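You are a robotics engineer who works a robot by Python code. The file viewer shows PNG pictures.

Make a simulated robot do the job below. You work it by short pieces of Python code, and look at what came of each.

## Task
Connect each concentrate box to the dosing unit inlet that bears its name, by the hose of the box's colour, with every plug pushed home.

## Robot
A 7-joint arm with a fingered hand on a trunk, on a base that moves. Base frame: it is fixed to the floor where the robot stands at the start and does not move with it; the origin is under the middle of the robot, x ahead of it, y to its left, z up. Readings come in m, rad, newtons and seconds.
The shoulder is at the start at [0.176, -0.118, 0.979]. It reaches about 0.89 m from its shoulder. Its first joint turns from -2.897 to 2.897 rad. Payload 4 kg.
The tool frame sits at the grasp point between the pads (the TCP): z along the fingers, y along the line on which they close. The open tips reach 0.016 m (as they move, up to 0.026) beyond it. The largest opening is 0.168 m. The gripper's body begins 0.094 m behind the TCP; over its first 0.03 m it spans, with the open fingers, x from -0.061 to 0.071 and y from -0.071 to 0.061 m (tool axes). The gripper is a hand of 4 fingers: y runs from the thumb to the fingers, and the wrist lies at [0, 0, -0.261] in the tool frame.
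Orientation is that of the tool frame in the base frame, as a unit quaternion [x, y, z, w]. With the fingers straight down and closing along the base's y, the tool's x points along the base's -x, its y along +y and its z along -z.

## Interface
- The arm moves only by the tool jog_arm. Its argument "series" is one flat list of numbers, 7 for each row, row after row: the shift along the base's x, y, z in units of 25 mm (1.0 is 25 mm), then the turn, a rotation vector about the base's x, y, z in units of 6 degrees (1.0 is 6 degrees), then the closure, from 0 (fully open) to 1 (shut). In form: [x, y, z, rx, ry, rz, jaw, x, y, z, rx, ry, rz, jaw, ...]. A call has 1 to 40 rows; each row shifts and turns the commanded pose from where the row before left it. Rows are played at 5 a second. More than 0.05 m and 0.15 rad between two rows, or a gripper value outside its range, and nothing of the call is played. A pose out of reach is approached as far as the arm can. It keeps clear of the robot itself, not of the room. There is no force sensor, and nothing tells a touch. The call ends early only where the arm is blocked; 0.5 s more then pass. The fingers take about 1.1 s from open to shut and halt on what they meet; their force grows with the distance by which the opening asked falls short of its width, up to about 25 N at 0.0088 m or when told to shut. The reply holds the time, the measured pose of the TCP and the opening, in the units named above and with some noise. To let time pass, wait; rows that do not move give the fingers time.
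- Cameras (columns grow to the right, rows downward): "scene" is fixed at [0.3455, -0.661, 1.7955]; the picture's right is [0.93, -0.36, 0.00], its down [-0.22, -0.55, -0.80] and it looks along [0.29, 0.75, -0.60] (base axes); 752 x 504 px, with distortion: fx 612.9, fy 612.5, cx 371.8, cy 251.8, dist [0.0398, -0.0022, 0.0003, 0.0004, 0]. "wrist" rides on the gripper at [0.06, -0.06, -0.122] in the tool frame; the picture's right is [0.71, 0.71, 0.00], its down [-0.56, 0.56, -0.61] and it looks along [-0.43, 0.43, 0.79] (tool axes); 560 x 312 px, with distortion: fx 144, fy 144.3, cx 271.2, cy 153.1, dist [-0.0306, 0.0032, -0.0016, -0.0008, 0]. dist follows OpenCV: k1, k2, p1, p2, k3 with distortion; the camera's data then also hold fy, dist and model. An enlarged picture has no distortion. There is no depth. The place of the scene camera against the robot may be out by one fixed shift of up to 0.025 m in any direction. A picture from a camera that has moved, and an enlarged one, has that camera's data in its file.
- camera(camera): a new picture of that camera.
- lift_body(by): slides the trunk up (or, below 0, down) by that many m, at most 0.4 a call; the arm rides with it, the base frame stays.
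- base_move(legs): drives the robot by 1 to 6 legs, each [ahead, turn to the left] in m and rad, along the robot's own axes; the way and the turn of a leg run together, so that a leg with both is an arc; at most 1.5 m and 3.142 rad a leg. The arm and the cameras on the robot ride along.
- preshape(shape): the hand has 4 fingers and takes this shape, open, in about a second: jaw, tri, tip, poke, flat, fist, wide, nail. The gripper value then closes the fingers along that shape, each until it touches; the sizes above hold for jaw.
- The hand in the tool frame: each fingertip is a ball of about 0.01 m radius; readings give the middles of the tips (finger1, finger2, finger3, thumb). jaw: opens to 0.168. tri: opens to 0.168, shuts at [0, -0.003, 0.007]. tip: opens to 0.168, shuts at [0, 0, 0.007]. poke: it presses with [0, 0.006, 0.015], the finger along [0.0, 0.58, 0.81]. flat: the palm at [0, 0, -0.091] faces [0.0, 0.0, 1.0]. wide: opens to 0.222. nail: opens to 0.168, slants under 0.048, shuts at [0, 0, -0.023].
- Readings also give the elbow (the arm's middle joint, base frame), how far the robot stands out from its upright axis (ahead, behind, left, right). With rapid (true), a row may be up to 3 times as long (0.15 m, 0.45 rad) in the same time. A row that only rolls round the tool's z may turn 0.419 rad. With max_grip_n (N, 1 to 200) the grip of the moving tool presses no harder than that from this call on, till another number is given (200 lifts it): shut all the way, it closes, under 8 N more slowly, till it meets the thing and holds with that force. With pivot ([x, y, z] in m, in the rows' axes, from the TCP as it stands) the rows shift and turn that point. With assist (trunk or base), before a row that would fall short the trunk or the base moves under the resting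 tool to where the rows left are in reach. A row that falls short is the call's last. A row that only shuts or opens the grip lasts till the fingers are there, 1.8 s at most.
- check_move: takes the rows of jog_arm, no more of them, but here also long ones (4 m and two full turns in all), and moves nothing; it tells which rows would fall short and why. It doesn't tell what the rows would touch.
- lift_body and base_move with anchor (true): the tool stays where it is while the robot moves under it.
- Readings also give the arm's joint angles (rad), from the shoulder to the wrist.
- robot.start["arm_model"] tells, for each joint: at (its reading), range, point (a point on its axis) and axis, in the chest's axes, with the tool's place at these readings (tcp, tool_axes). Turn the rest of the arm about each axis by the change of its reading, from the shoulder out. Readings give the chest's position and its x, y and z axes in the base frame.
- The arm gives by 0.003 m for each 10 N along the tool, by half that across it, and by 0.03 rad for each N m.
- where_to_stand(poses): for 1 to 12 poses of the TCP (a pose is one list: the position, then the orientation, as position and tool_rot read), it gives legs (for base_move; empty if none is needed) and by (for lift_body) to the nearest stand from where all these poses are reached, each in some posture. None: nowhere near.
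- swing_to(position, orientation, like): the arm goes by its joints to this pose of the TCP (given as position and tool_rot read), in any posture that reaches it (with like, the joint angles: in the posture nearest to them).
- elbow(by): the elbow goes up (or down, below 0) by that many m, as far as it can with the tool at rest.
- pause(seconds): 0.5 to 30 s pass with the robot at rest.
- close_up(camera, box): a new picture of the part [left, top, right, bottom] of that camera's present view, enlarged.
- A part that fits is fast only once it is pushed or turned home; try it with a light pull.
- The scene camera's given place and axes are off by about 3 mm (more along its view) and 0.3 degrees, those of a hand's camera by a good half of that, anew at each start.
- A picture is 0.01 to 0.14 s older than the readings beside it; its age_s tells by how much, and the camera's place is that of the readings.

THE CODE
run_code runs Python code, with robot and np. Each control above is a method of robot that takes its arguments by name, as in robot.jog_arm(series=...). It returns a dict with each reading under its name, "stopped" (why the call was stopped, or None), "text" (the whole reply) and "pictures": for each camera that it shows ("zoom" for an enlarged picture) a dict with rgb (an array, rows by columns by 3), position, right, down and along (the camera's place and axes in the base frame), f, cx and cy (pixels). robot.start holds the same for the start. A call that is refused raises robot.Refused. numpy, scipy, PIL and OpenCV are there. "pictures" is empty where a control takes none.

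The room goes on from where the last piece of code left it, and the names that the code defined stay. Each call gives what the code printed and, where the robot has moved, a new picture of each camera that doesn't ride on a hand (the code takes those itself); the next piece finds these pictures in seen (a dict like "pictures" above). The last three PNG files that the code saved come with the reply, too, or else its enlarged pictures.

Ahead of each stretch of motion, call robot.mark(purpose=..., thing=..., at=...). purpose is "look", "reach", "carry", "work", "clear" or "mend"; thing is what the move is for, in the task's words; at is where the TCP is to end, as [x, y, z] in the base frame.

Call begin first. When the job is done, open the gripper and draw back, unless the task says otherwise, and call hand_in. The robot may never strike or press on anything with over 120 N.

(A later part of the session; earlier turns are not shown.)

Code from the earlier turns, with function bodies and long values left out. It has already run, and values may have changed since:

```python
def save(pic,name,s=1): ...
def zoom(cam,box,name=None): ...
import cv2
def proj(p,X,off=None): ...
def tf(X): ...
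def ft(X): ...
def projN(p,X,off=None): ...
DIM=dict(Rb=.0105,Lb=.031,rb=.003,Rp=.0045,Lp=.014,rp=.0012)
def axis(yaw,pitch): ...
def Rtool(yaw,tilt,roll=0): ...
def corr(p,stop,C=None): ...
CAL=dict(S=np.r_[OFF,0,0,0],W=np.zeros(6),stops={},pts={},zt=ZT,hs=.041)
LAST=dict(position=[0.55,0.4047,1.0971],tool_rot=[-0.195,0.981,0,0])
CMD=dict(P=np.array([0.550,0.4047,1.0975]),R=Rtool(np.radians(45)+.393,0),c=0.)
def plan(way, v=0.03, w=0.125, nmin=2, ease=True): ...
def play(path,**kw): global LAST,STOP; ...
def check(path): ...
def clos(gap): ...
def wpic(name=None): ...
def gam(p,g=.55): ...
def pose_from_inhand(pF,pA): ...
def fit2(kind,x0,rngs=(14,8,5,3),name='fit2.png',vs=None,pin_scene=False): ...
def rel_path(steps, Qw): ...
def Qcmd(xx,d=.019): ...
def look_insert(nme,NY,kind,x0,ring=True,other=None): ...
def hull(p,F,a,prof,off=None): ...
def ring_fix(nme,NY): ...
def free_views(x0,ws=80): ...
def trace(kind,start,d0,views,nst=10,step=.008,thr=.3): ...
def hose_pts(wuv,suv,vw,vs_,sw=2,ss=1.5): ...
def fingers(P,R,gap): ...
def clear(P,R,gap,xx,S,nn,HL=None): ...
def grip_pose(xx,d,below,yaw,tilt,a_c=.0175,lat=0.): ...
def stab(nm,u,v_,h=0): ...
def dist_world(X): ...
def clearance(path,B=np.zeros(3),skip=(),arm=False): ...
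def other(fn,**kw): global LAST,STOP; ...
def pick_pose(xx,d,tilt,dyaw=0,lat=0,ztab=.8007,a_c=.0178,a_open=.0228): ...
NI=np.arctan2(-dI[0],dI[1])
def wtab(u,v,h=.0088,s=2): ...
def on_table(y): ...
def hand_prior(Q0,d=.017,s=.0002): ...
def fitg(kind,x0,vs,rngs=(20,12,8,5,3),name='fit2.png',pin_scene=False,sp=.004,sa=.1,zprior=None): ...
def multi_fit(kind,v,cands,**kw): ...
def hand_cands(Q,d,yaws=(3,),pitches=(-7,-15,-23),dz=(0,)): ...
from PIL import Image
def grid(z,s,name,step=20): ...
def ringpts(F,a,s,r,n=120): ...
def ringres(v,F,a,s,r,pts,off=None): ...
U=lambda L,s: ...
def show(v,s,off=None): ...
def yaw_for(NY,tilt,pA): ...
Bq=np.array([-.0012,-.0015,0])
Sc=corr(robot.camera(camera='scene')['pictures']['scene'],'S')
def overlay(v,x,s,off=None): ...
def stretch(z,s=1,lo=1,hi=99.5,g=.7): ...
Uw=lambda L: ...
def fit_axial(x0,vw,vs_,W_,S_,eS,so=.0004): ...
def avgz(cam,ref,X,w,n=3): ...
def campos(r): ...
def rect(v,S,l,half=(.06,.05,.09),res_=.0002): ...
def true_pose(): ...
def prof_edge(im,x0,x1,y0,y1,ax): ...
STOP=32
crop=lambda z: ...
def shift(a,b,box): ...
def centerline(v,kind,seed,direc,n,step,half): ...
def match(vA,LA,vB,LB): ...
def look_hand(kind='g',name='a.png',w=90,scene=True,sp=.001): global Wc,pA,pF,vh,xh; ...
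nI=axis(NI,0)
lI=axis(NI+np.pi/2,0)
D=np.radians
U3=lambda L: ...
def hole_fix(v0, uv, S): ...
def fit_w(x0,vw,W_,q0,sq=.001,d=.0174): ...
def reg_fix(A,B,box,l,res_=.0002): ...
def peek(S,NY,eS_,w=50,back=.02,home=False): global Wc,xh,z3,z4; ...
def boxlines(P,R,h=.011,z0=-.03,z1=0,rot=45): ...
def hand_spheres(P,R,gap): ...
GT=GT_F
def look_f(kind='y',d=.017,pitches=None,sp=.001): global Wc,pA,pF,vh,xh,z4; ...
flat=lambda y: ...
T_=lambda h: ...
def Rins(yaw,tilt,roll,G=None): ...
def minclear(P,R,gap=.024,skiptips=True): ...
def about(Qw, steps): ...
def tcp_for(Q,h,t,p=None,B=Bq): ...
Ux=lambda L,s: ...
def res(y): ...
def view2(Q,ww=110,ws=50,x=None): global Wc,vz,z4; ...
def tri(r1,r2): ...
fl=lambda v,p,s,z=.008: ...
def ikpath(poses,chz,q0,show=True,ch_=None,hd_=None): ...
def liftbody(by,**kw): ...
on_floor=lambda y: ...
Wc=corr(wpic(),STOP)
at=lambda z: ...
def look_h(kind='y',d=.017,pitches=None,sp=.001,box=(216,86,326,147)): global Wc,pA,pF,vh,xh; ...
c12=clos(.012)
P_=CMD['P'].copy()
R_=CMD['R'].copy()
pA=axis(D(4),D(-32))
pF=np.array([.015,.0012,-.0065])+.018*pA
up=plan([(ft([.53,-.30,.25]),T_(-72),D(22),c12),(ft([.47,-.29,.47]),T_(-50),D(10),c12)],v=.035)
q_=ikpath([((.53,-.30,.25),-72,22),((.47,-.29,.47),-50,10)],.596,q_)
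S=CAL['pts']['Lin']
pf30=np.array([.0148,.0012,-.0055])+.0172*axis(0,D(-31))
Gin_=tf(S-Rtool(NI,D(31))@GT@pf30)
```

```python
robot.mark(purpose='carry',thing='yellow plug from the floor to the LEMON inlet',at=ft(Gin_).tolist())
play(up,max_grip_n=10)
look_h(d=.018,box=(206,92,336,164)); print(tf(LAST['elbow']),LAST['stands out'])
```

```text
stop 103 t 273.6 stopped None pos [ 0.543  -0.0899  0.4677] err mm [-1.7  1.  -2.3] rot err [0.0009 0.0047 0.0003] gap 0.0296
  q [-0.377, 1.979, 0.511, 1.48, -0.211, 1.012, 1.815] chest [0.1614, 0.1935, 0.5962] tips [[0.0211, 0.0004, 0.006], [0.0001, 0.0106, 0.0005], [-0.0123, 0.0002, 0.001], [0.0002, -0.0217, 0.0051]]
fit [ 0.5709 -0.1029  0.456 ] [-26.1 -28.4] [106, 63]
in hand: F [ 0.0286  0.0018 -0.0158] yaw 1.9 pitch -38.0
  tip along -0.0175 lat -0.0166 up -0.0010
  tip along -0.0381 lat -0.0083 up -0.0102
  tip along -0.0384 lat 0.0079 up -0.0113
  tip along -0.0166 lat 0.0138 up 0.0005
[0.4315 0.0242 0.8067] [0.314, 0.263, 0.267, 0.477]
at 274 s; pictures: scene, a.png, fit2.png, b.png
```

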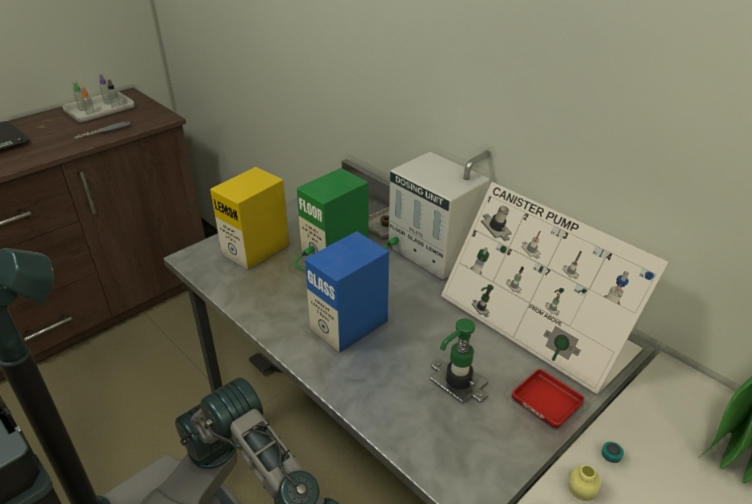

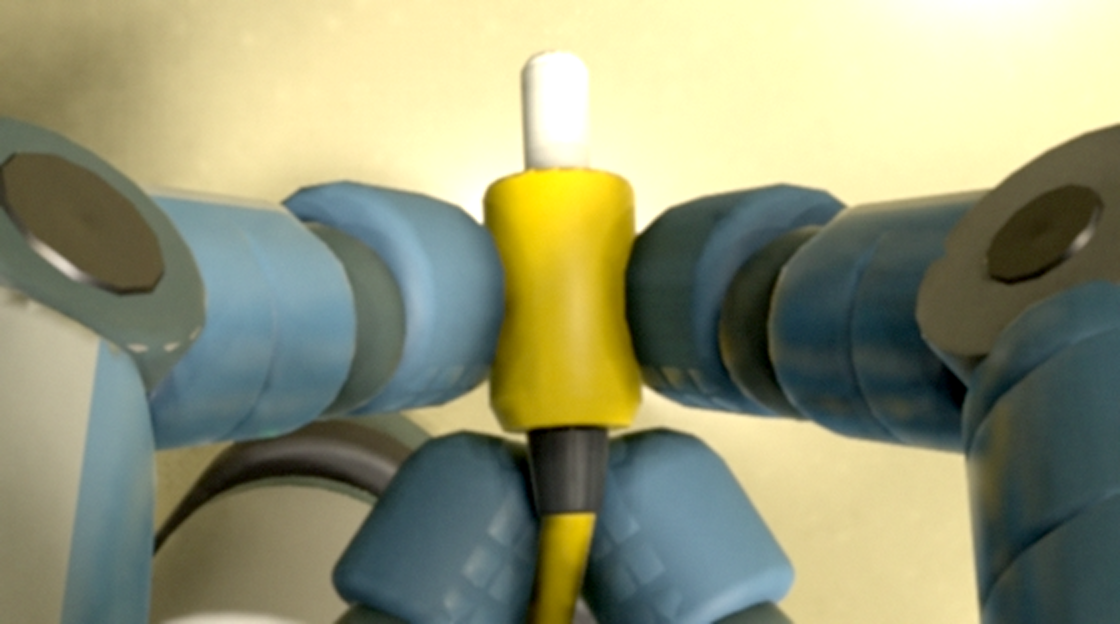

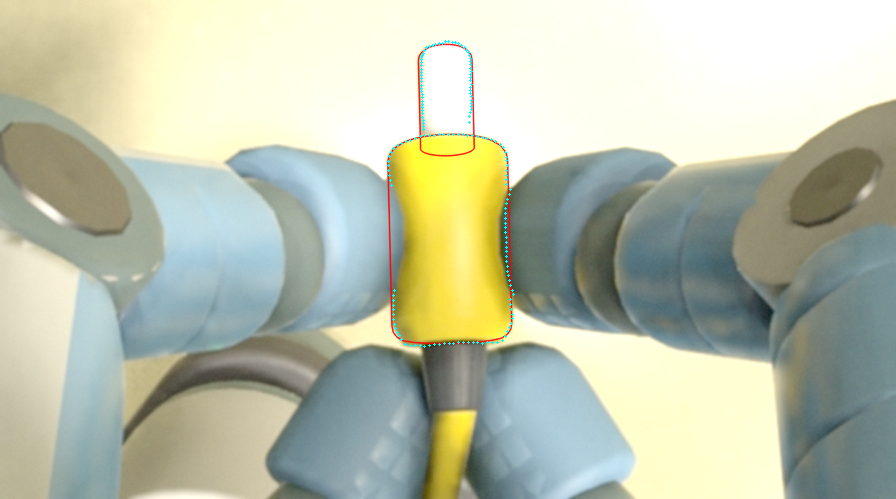

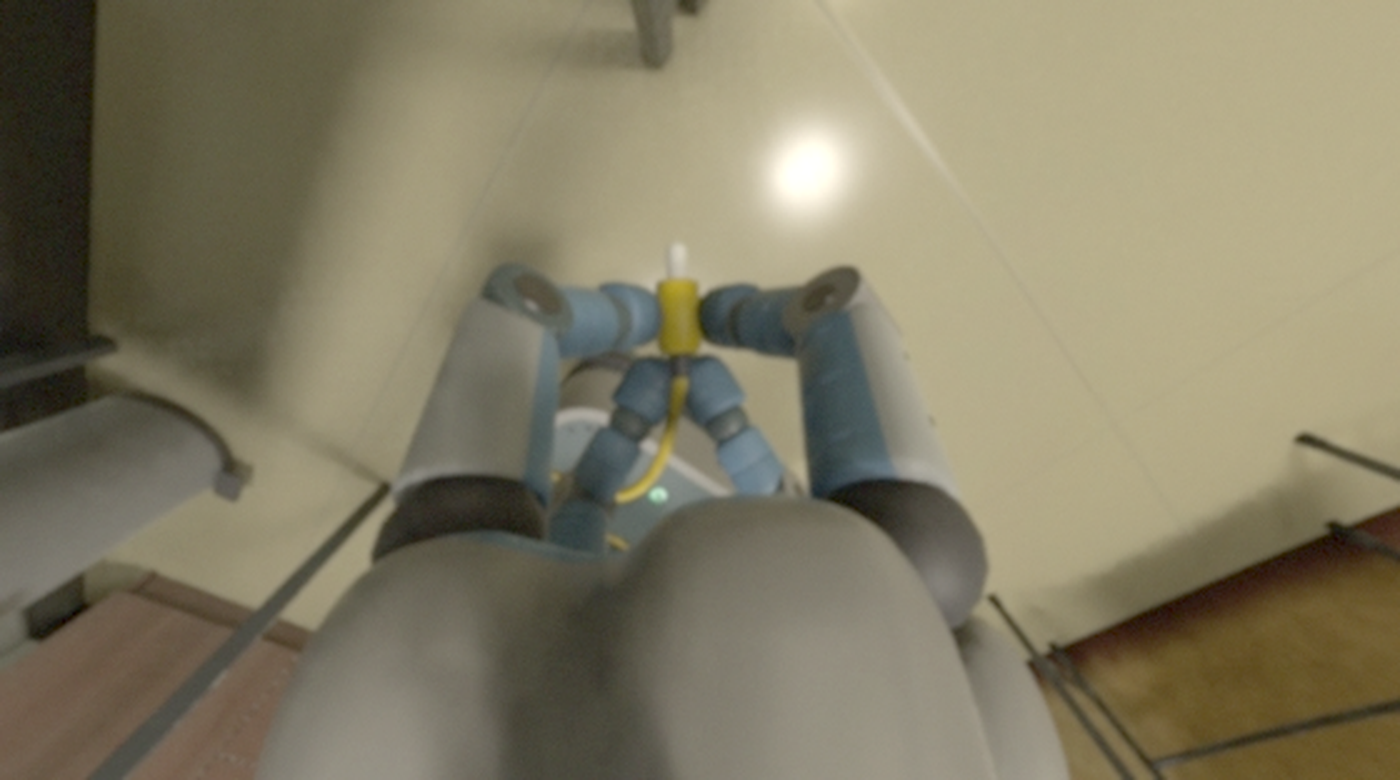

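```python
liftbody(.4)
look_h(d=.018,box=(206,92,336,164))
```

```text
stop 104 None [ 0.5438 -0.0894  0.8665] err [-0.9  1.5 -3.5] [0.0007 0.0049 0.0031] q [-0.394, 1.993, 0.52, 1.461, -0.215, 1.021, 1.822] elbow [0.432  0.021  1.2069] [0.1613, 0.1941, 0.9952]
fit [ 0.572  -0.1042  0.8589] [-25.5 -26.9] [91, 69]
in hand: F [ 0.0295  0.0019 -0.0136] yaw 2.7 pitch -36.6
  tip along -0.0169 lat -0.0157 up -0.0029
  tip along -0.0378 lat -0.0078 up -0.0117
  tip along -0.0380 lat 0.0083 up -0.0127
  tip along -0.0158 lat 0.0139 up -0.0013
at 279 s; pictures: scene, a.png, fit2.png, b.png
```

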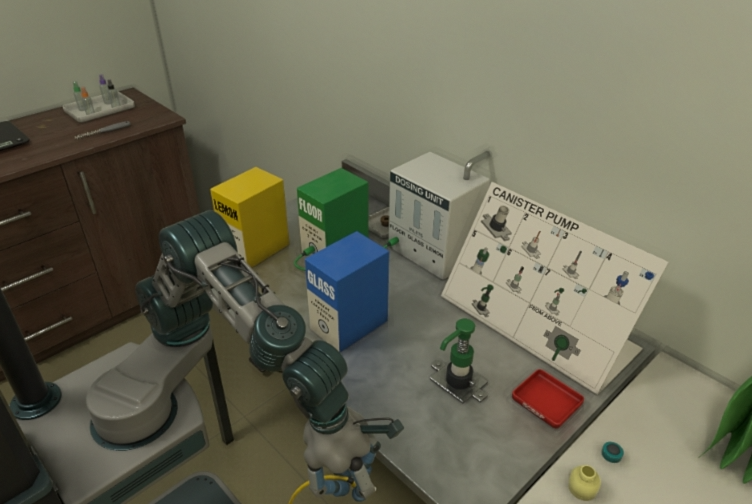

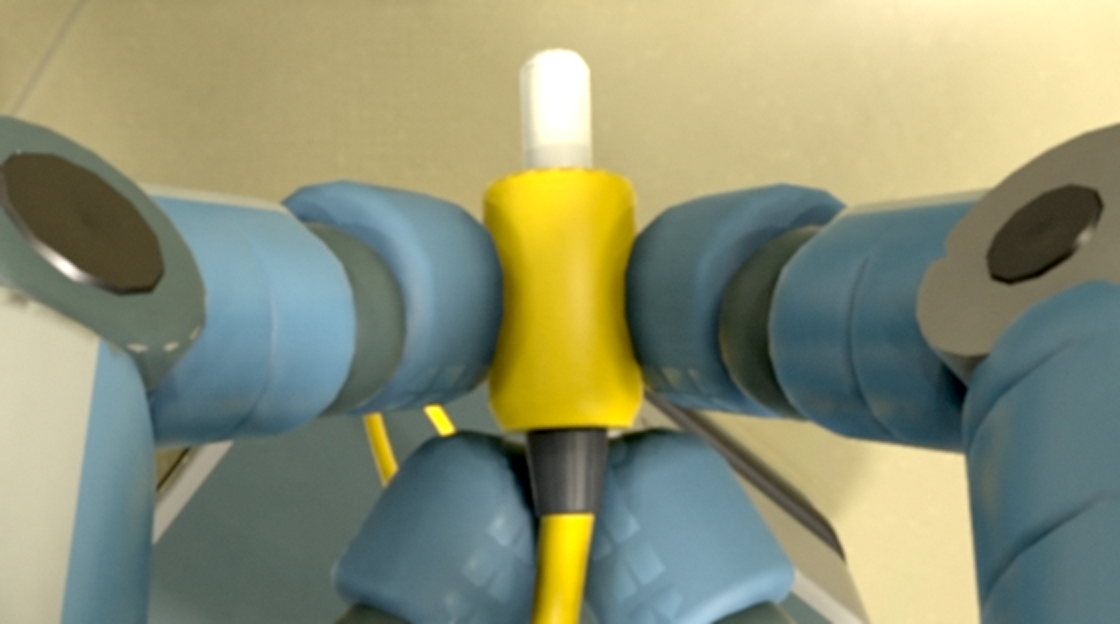

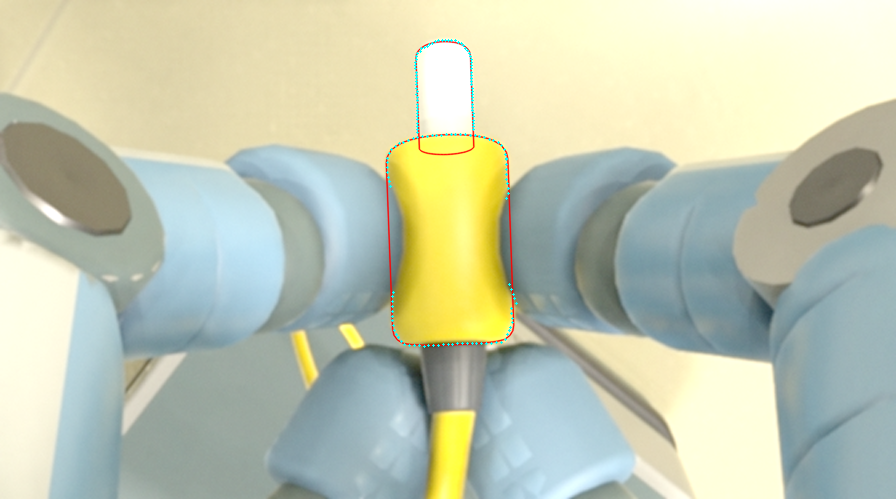

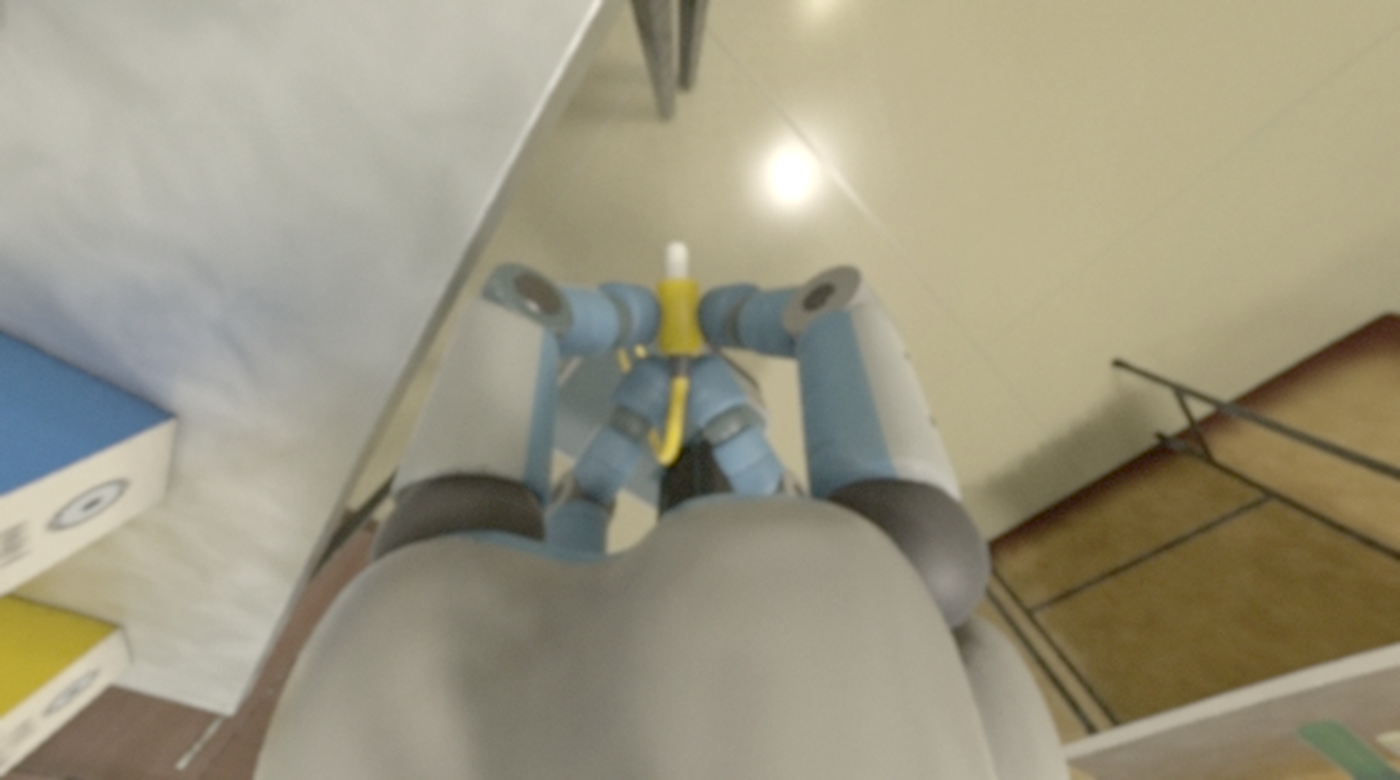

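```python
liftbody(.06)
pT=pF+DIM['Lp']*pA
Gpre=S-.030*nI+[0,0,.008]-Rtool(NI,D(23))@GT@pT-Bq; print(tf(Gpre))
way=[(ft([.57,-.2,1.0]),T_(-22),D(8),c12),(ft([.66,-.05,1.048]),T_(0),D(6),c12),(ft([.685,.11,1.05]),T_(8),D(6),c12),(ft([.78,.175,1.02]),T_(3),D(8),c12),(ft([.90,.165,.95]),T_(-5),D(10),c12),(ft([.945,.12,.90]),T_(-8),D(14),c12),(Gpre,NI,D(23),c12)]
path=plan(way,v=.032)
check(path); clearance(path,Bq,arm=True)
```

```text
stop 105 None [ 0.5439 -0.0895  0.9275] err [-0.8  1.4 -2.5] [0.0009 0.0049 0.0015] q [-0.4, 1.997, 0.527, 1.461, -0.211, 1.016, 1.82] elbow [0.4336 0.019  1.2661] [0.1618, 0.1946, 1.0583]
[0.9693 0.0342 0.8573]
31 rows: every row is in reach
fingertips at the last pose, as now bent (base frame): [[0.904, 0.391, 0.856], [0.88, 0.389, 0.852], [0.873, 0.404, 0.851], [0.893, 0.42, 0.857]]
clear mm: {'blue': (17, 'mid', 24), 'green': (12, 'mid', 22), 'du': (21, 'cam', 27), 'sign': (52, 'mid', 30), 'table': (35, 'tip', 30)} [-0.74  1.18  0.91  1.12 -0.22  0.73  2.1 ]
at 281 s; pictures: scene
```

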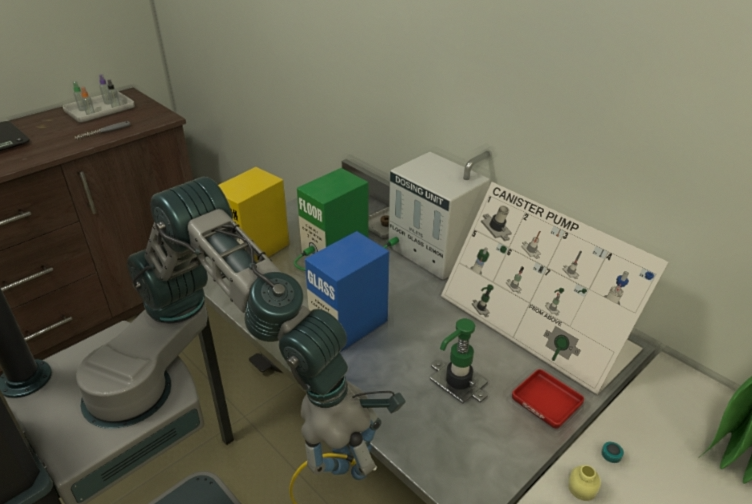

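```python
path=plan(way[:4],v=.03); check(path); clearance(path,Bq,arm=True)
play(path,max_grip_n=10)
look_h(d=.017,box=(206,92,336,164))
```

```text
23 rows: every row is in reach
fingertips at the last pose, as now bent (base frame): [[0.675, 0.451, 1.014], [0.651, 0.448, 1.016], [0.644, 0.462, 1.016], [0.663, 0.479, 1.015]]
clear mm: {'blue': (27, 'tip', 13)} [-1.1   1.37  0.28  1.49 -0.13  1.23  2.16]
stop 106 t 286.4 stopped None pos [0.6549 0.4595 1.0181] err mm [-1.2  2.8 -1.9] rot err [-0.0035  0.0065  0.007 ] gap 0.0296
  q [-1.096, 1.354, 0.29, 1.491, -0.122, 1.232, 2.161] chest [0.1636, 0.1937, 1.0595] tips [[0.023, -0.0002, 0.0056], [0.0002, 0.0123, 0.0015], [-0.0123, 0.0002, 0.001], [0.0002, -0.0217, 0.0051]]
fit [0.6813 0.4708 1.0029] [ 25.4 -34.4] [89, 22]
in hand: F [ 0.0258 -0.0005 -0.0182] yaw -0.2 pitch -42.2
  tip along -0.0154 lat -0.0157 up 0.0030
  tip along -0.0366 lat -0.0084 up -0.0108
  tip along -0.0372 lat 0.0090 up -0.0106
  tip along -0.0165 lat 0.0157 up 0.0027
at 287 s; pictures: scene, a.png, fit2.png, b.png
```

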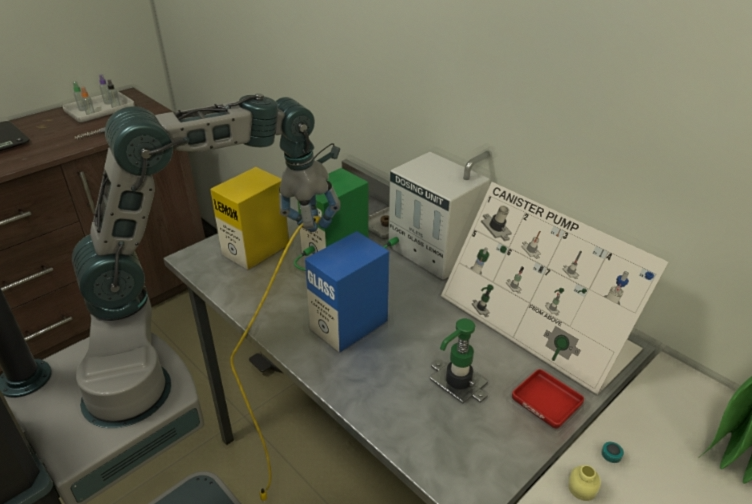

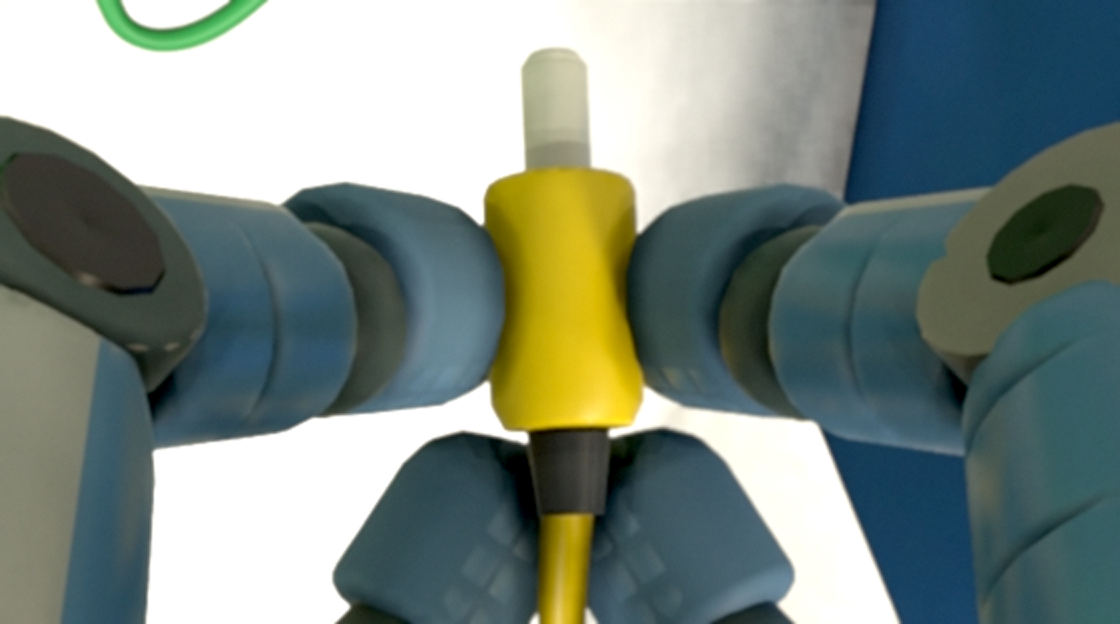

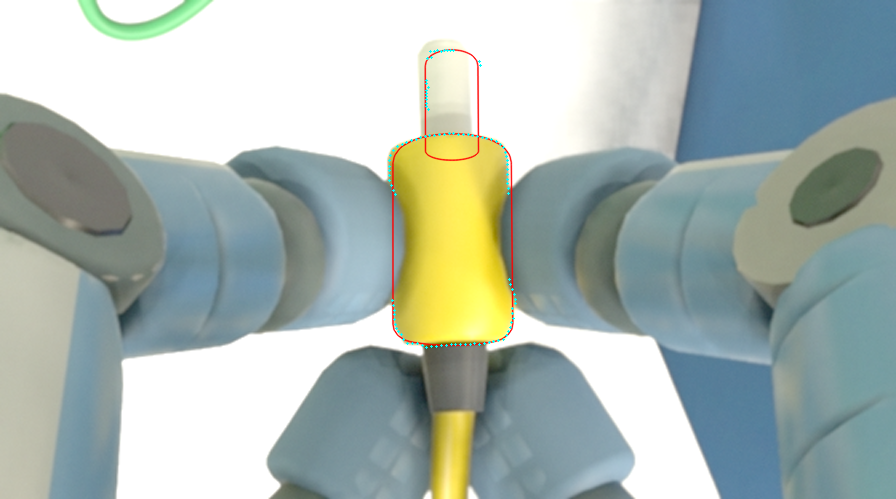

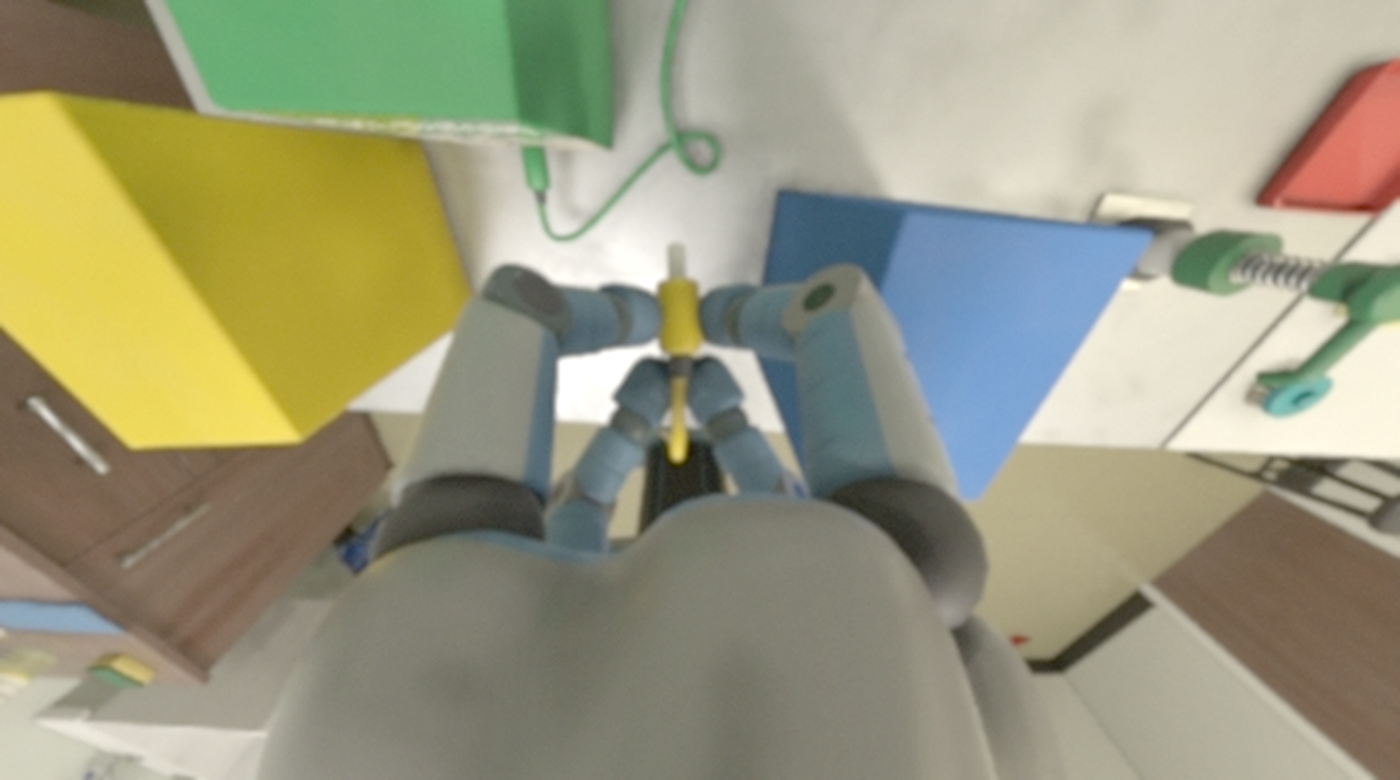

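```python
pF=np.array([.029,.0019,-.0148]); pA=axis(D(2.5),D(-37)); xh=pose_from_inhand(pF,pA)
z4=corr(avgz('scene',Sc,xh[:3]-.015*axis(*xh[3:]),45,3),'S'); im=overlay(z4,xh,1.7); Image.fromarray(im).save('c.png')
path=plan(way[4:],v=.028); check(path); clearance(path,Bq,arm=True)
```

```text
14 rows: every row is in reach
fingertips at the last pose, as now bent (base frame): [[0.904, 0.391, 0.856], [0.879, 0.389, 0.851], [0.873, 0.404, 0.851], [0.892, 0.42, 0.857]]
clear mm: {'blue': (17, 'mid', 6), 'green': (11, 'mid', 3), 'du': (20, 'cam', 10), 'sign': (52, 'mid', 13), 'table': (35, 'tip', 13)} [-0.74  1.18  0.91  1.13 -0.22  0.73  2.1 ]
at 292 s; pictures: scene, c.png
```

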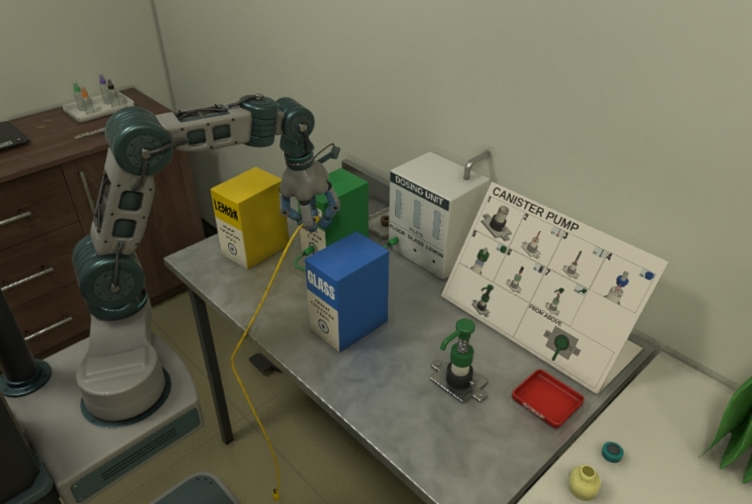

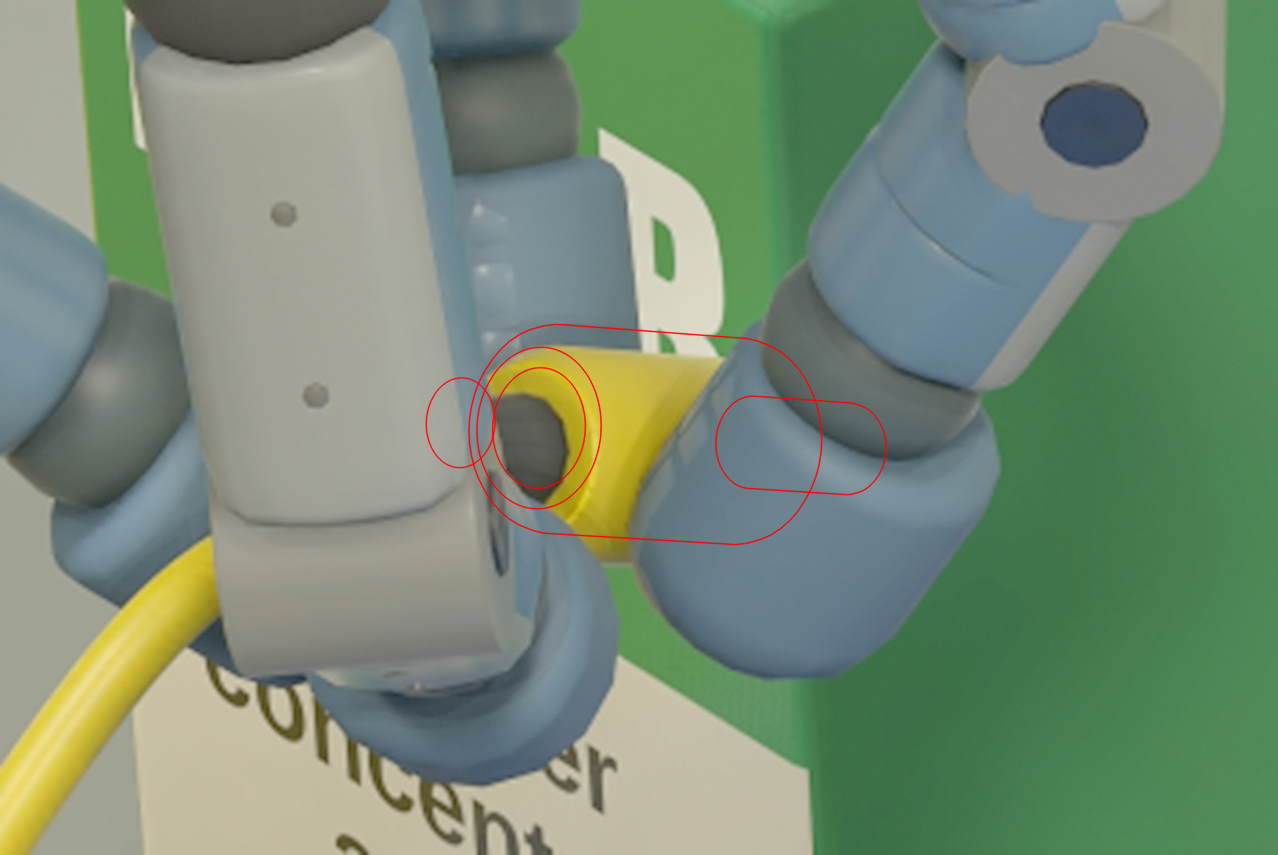

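```python
play(path,max_grip_n=10)
P_=CMD['P'].copy(); R_=CMD['R'].copy()
play([(P_,R_,c12),(P_,R_,c12)],max_grip_n=7)
def look_h2(box=(206,70,336,142)):
    global vh,Wc,z4
    W=wpic(); Wc=corr(W,STOP); ims=[zoom('wrist',box) for i in range(3)]; z=dict(ims[-1]); z['rgb']=np.mean([np.asarray(i['rgb'],float) for i in ims],0); vh=corr(z,STOP)
    save(gam(W),'b.png',2.5)
look_h2((206,92,336,164)); Image.fromarray(stretch(vh,2,g=.75)).save('a.png')
xh=pose_from_inhand(pF,pA)
z4=corr(avgz('scene',Sc,xh[:3]+.005*nI,50,3),'S'); Image.fromarray(overlay(z4,xh,1.7)).save('c.png')
```

```text
stop 107 t 298.7 stopped None pos [0.8832 0.3993 0.8544] err mm [-1.3  1.4 -2.9] rot err [0.0013 0.0083 0.0009] gap 0.0296
  q [-0.719, 1.152, 0.908, 1.133, -0.22, 0.731, 2.107] chest [0.1636, 0.1937, 1.0592] tips [[0.023, -0.0002, 0.0056], [0.0002, 0.0123, 0.0015], [-0.0123, 0.0002, 0.001], [0.0002, -0.0217, 0.0051]]
stop 108 t 299.7 stopped None pos [0.8832 0.3992 0.8544] err mm [-1.3  1.3 -2.9] rot err [0.0013 0.0083 0.0009] gap 0.0274
  q [-0.719, 1.15, 0.906, 1.133, -0.22, 0.731, 2.107] chest [0.1636, 0.1936, 1.0592] tips [[0.023, -0.0002, 0.0056], [-0.0001, 0.0119, 0.0024], [-0.0122, 0.0005, 0.0021], [0.0002, -0.0218, 0.0063]]
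at 303 s; pictures: scene, b.png, a.png, c.png
```

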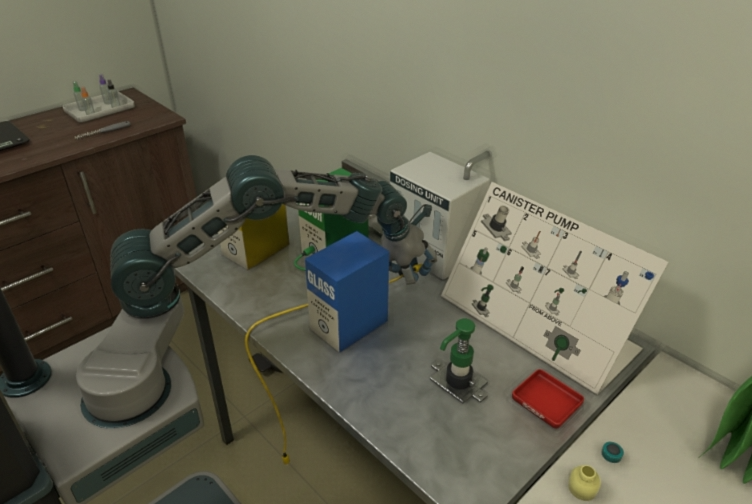

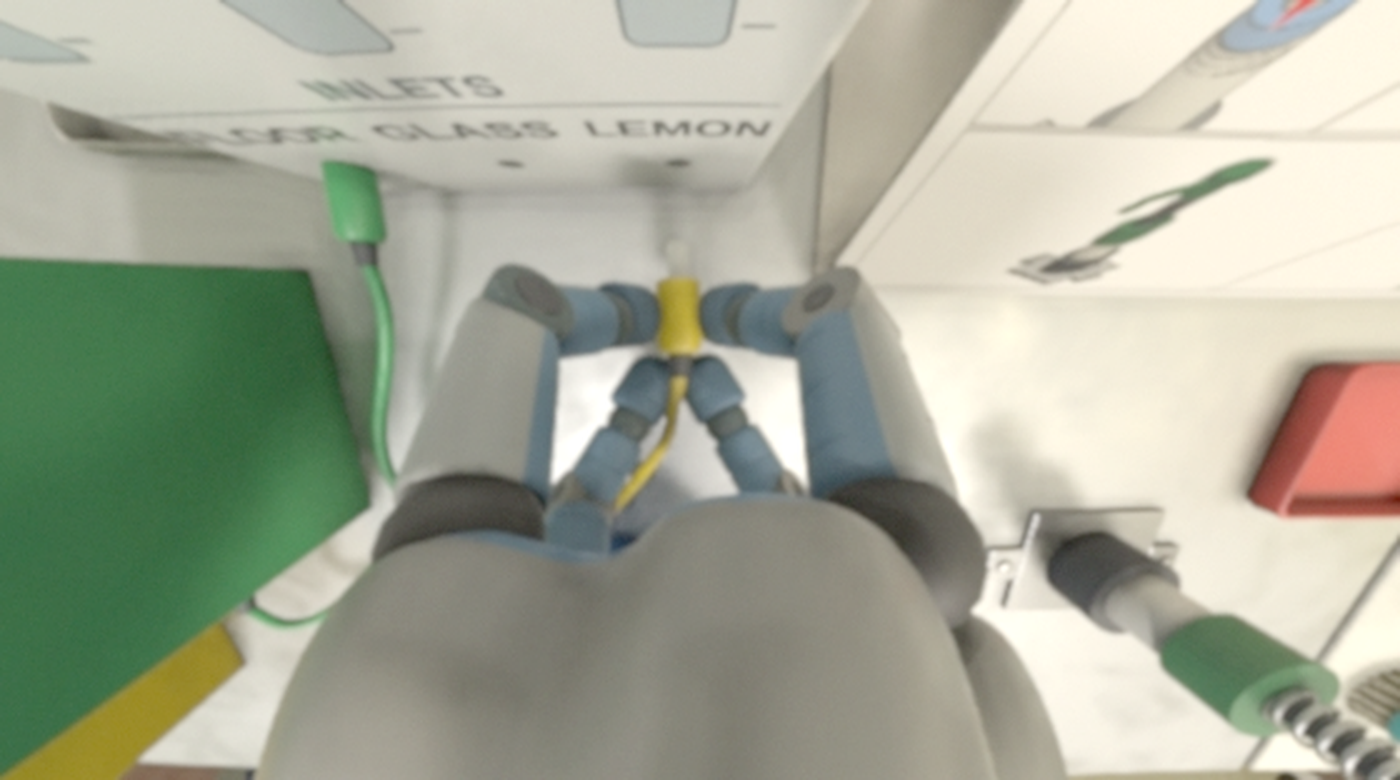

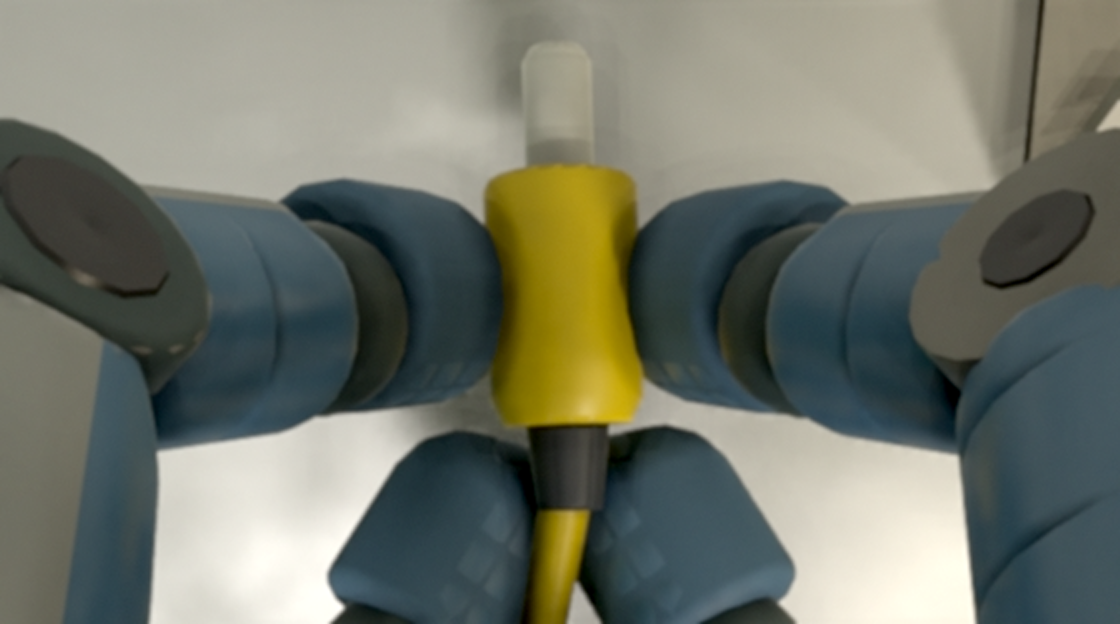

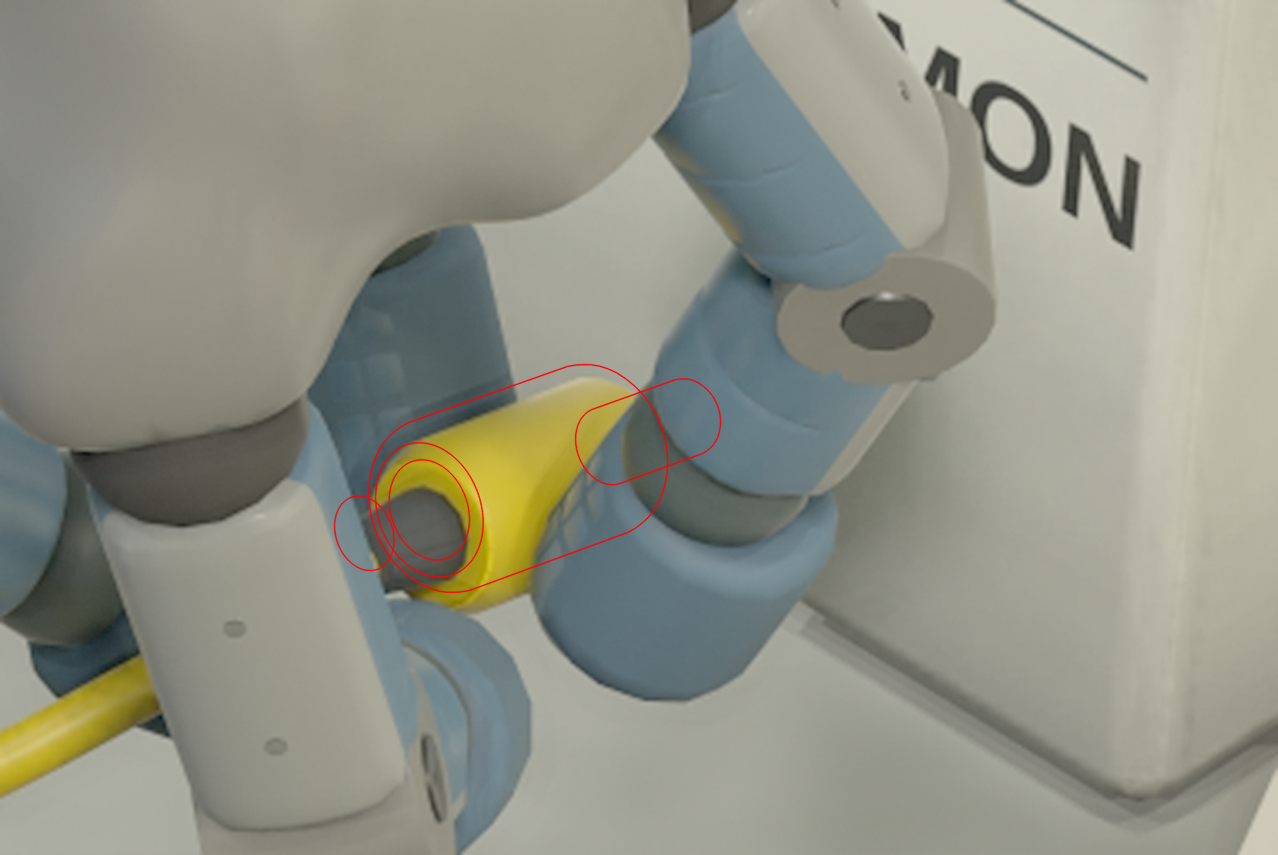

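```python
zh0=avgz('wrist',Wc,S+[0,0,.006]+.028*lI,150,3); zh=corr(zh0,STOP)
im=stretch(zh,2.4,g=1.)
for nm in ('Lin','Gin'):
    cv2.polylines(im,[np.round(((projN(zh,ringpts(CAL['pts'][nm],nI,0,.0042))+.5)*2.4-.5)*16).astype(np.int32)],True,(255,0,0),1,cv2.LINE_AA,4); print(proj(zh,CAL['pts'][nm]))
Image.fromarray(im).save('a.png')
z4=corr(avgz('scene',Sc,xh[:3]-.015*nI,30,3),'S'); Image.fromarray(stretch(z4,1.7,g=.8)).save('c.png')
vh=corr(avgz('wrist',Wc,xh[:3]-.010*nI,100,3),STOP); Image.fromarray(stretch(vh,2.4,g=.9)).save('b.png')
```

```text
[390.0044 167.8287]
[147.6394 166.9547]
at 310 s; pictures: a.png, c.png, b.png
```

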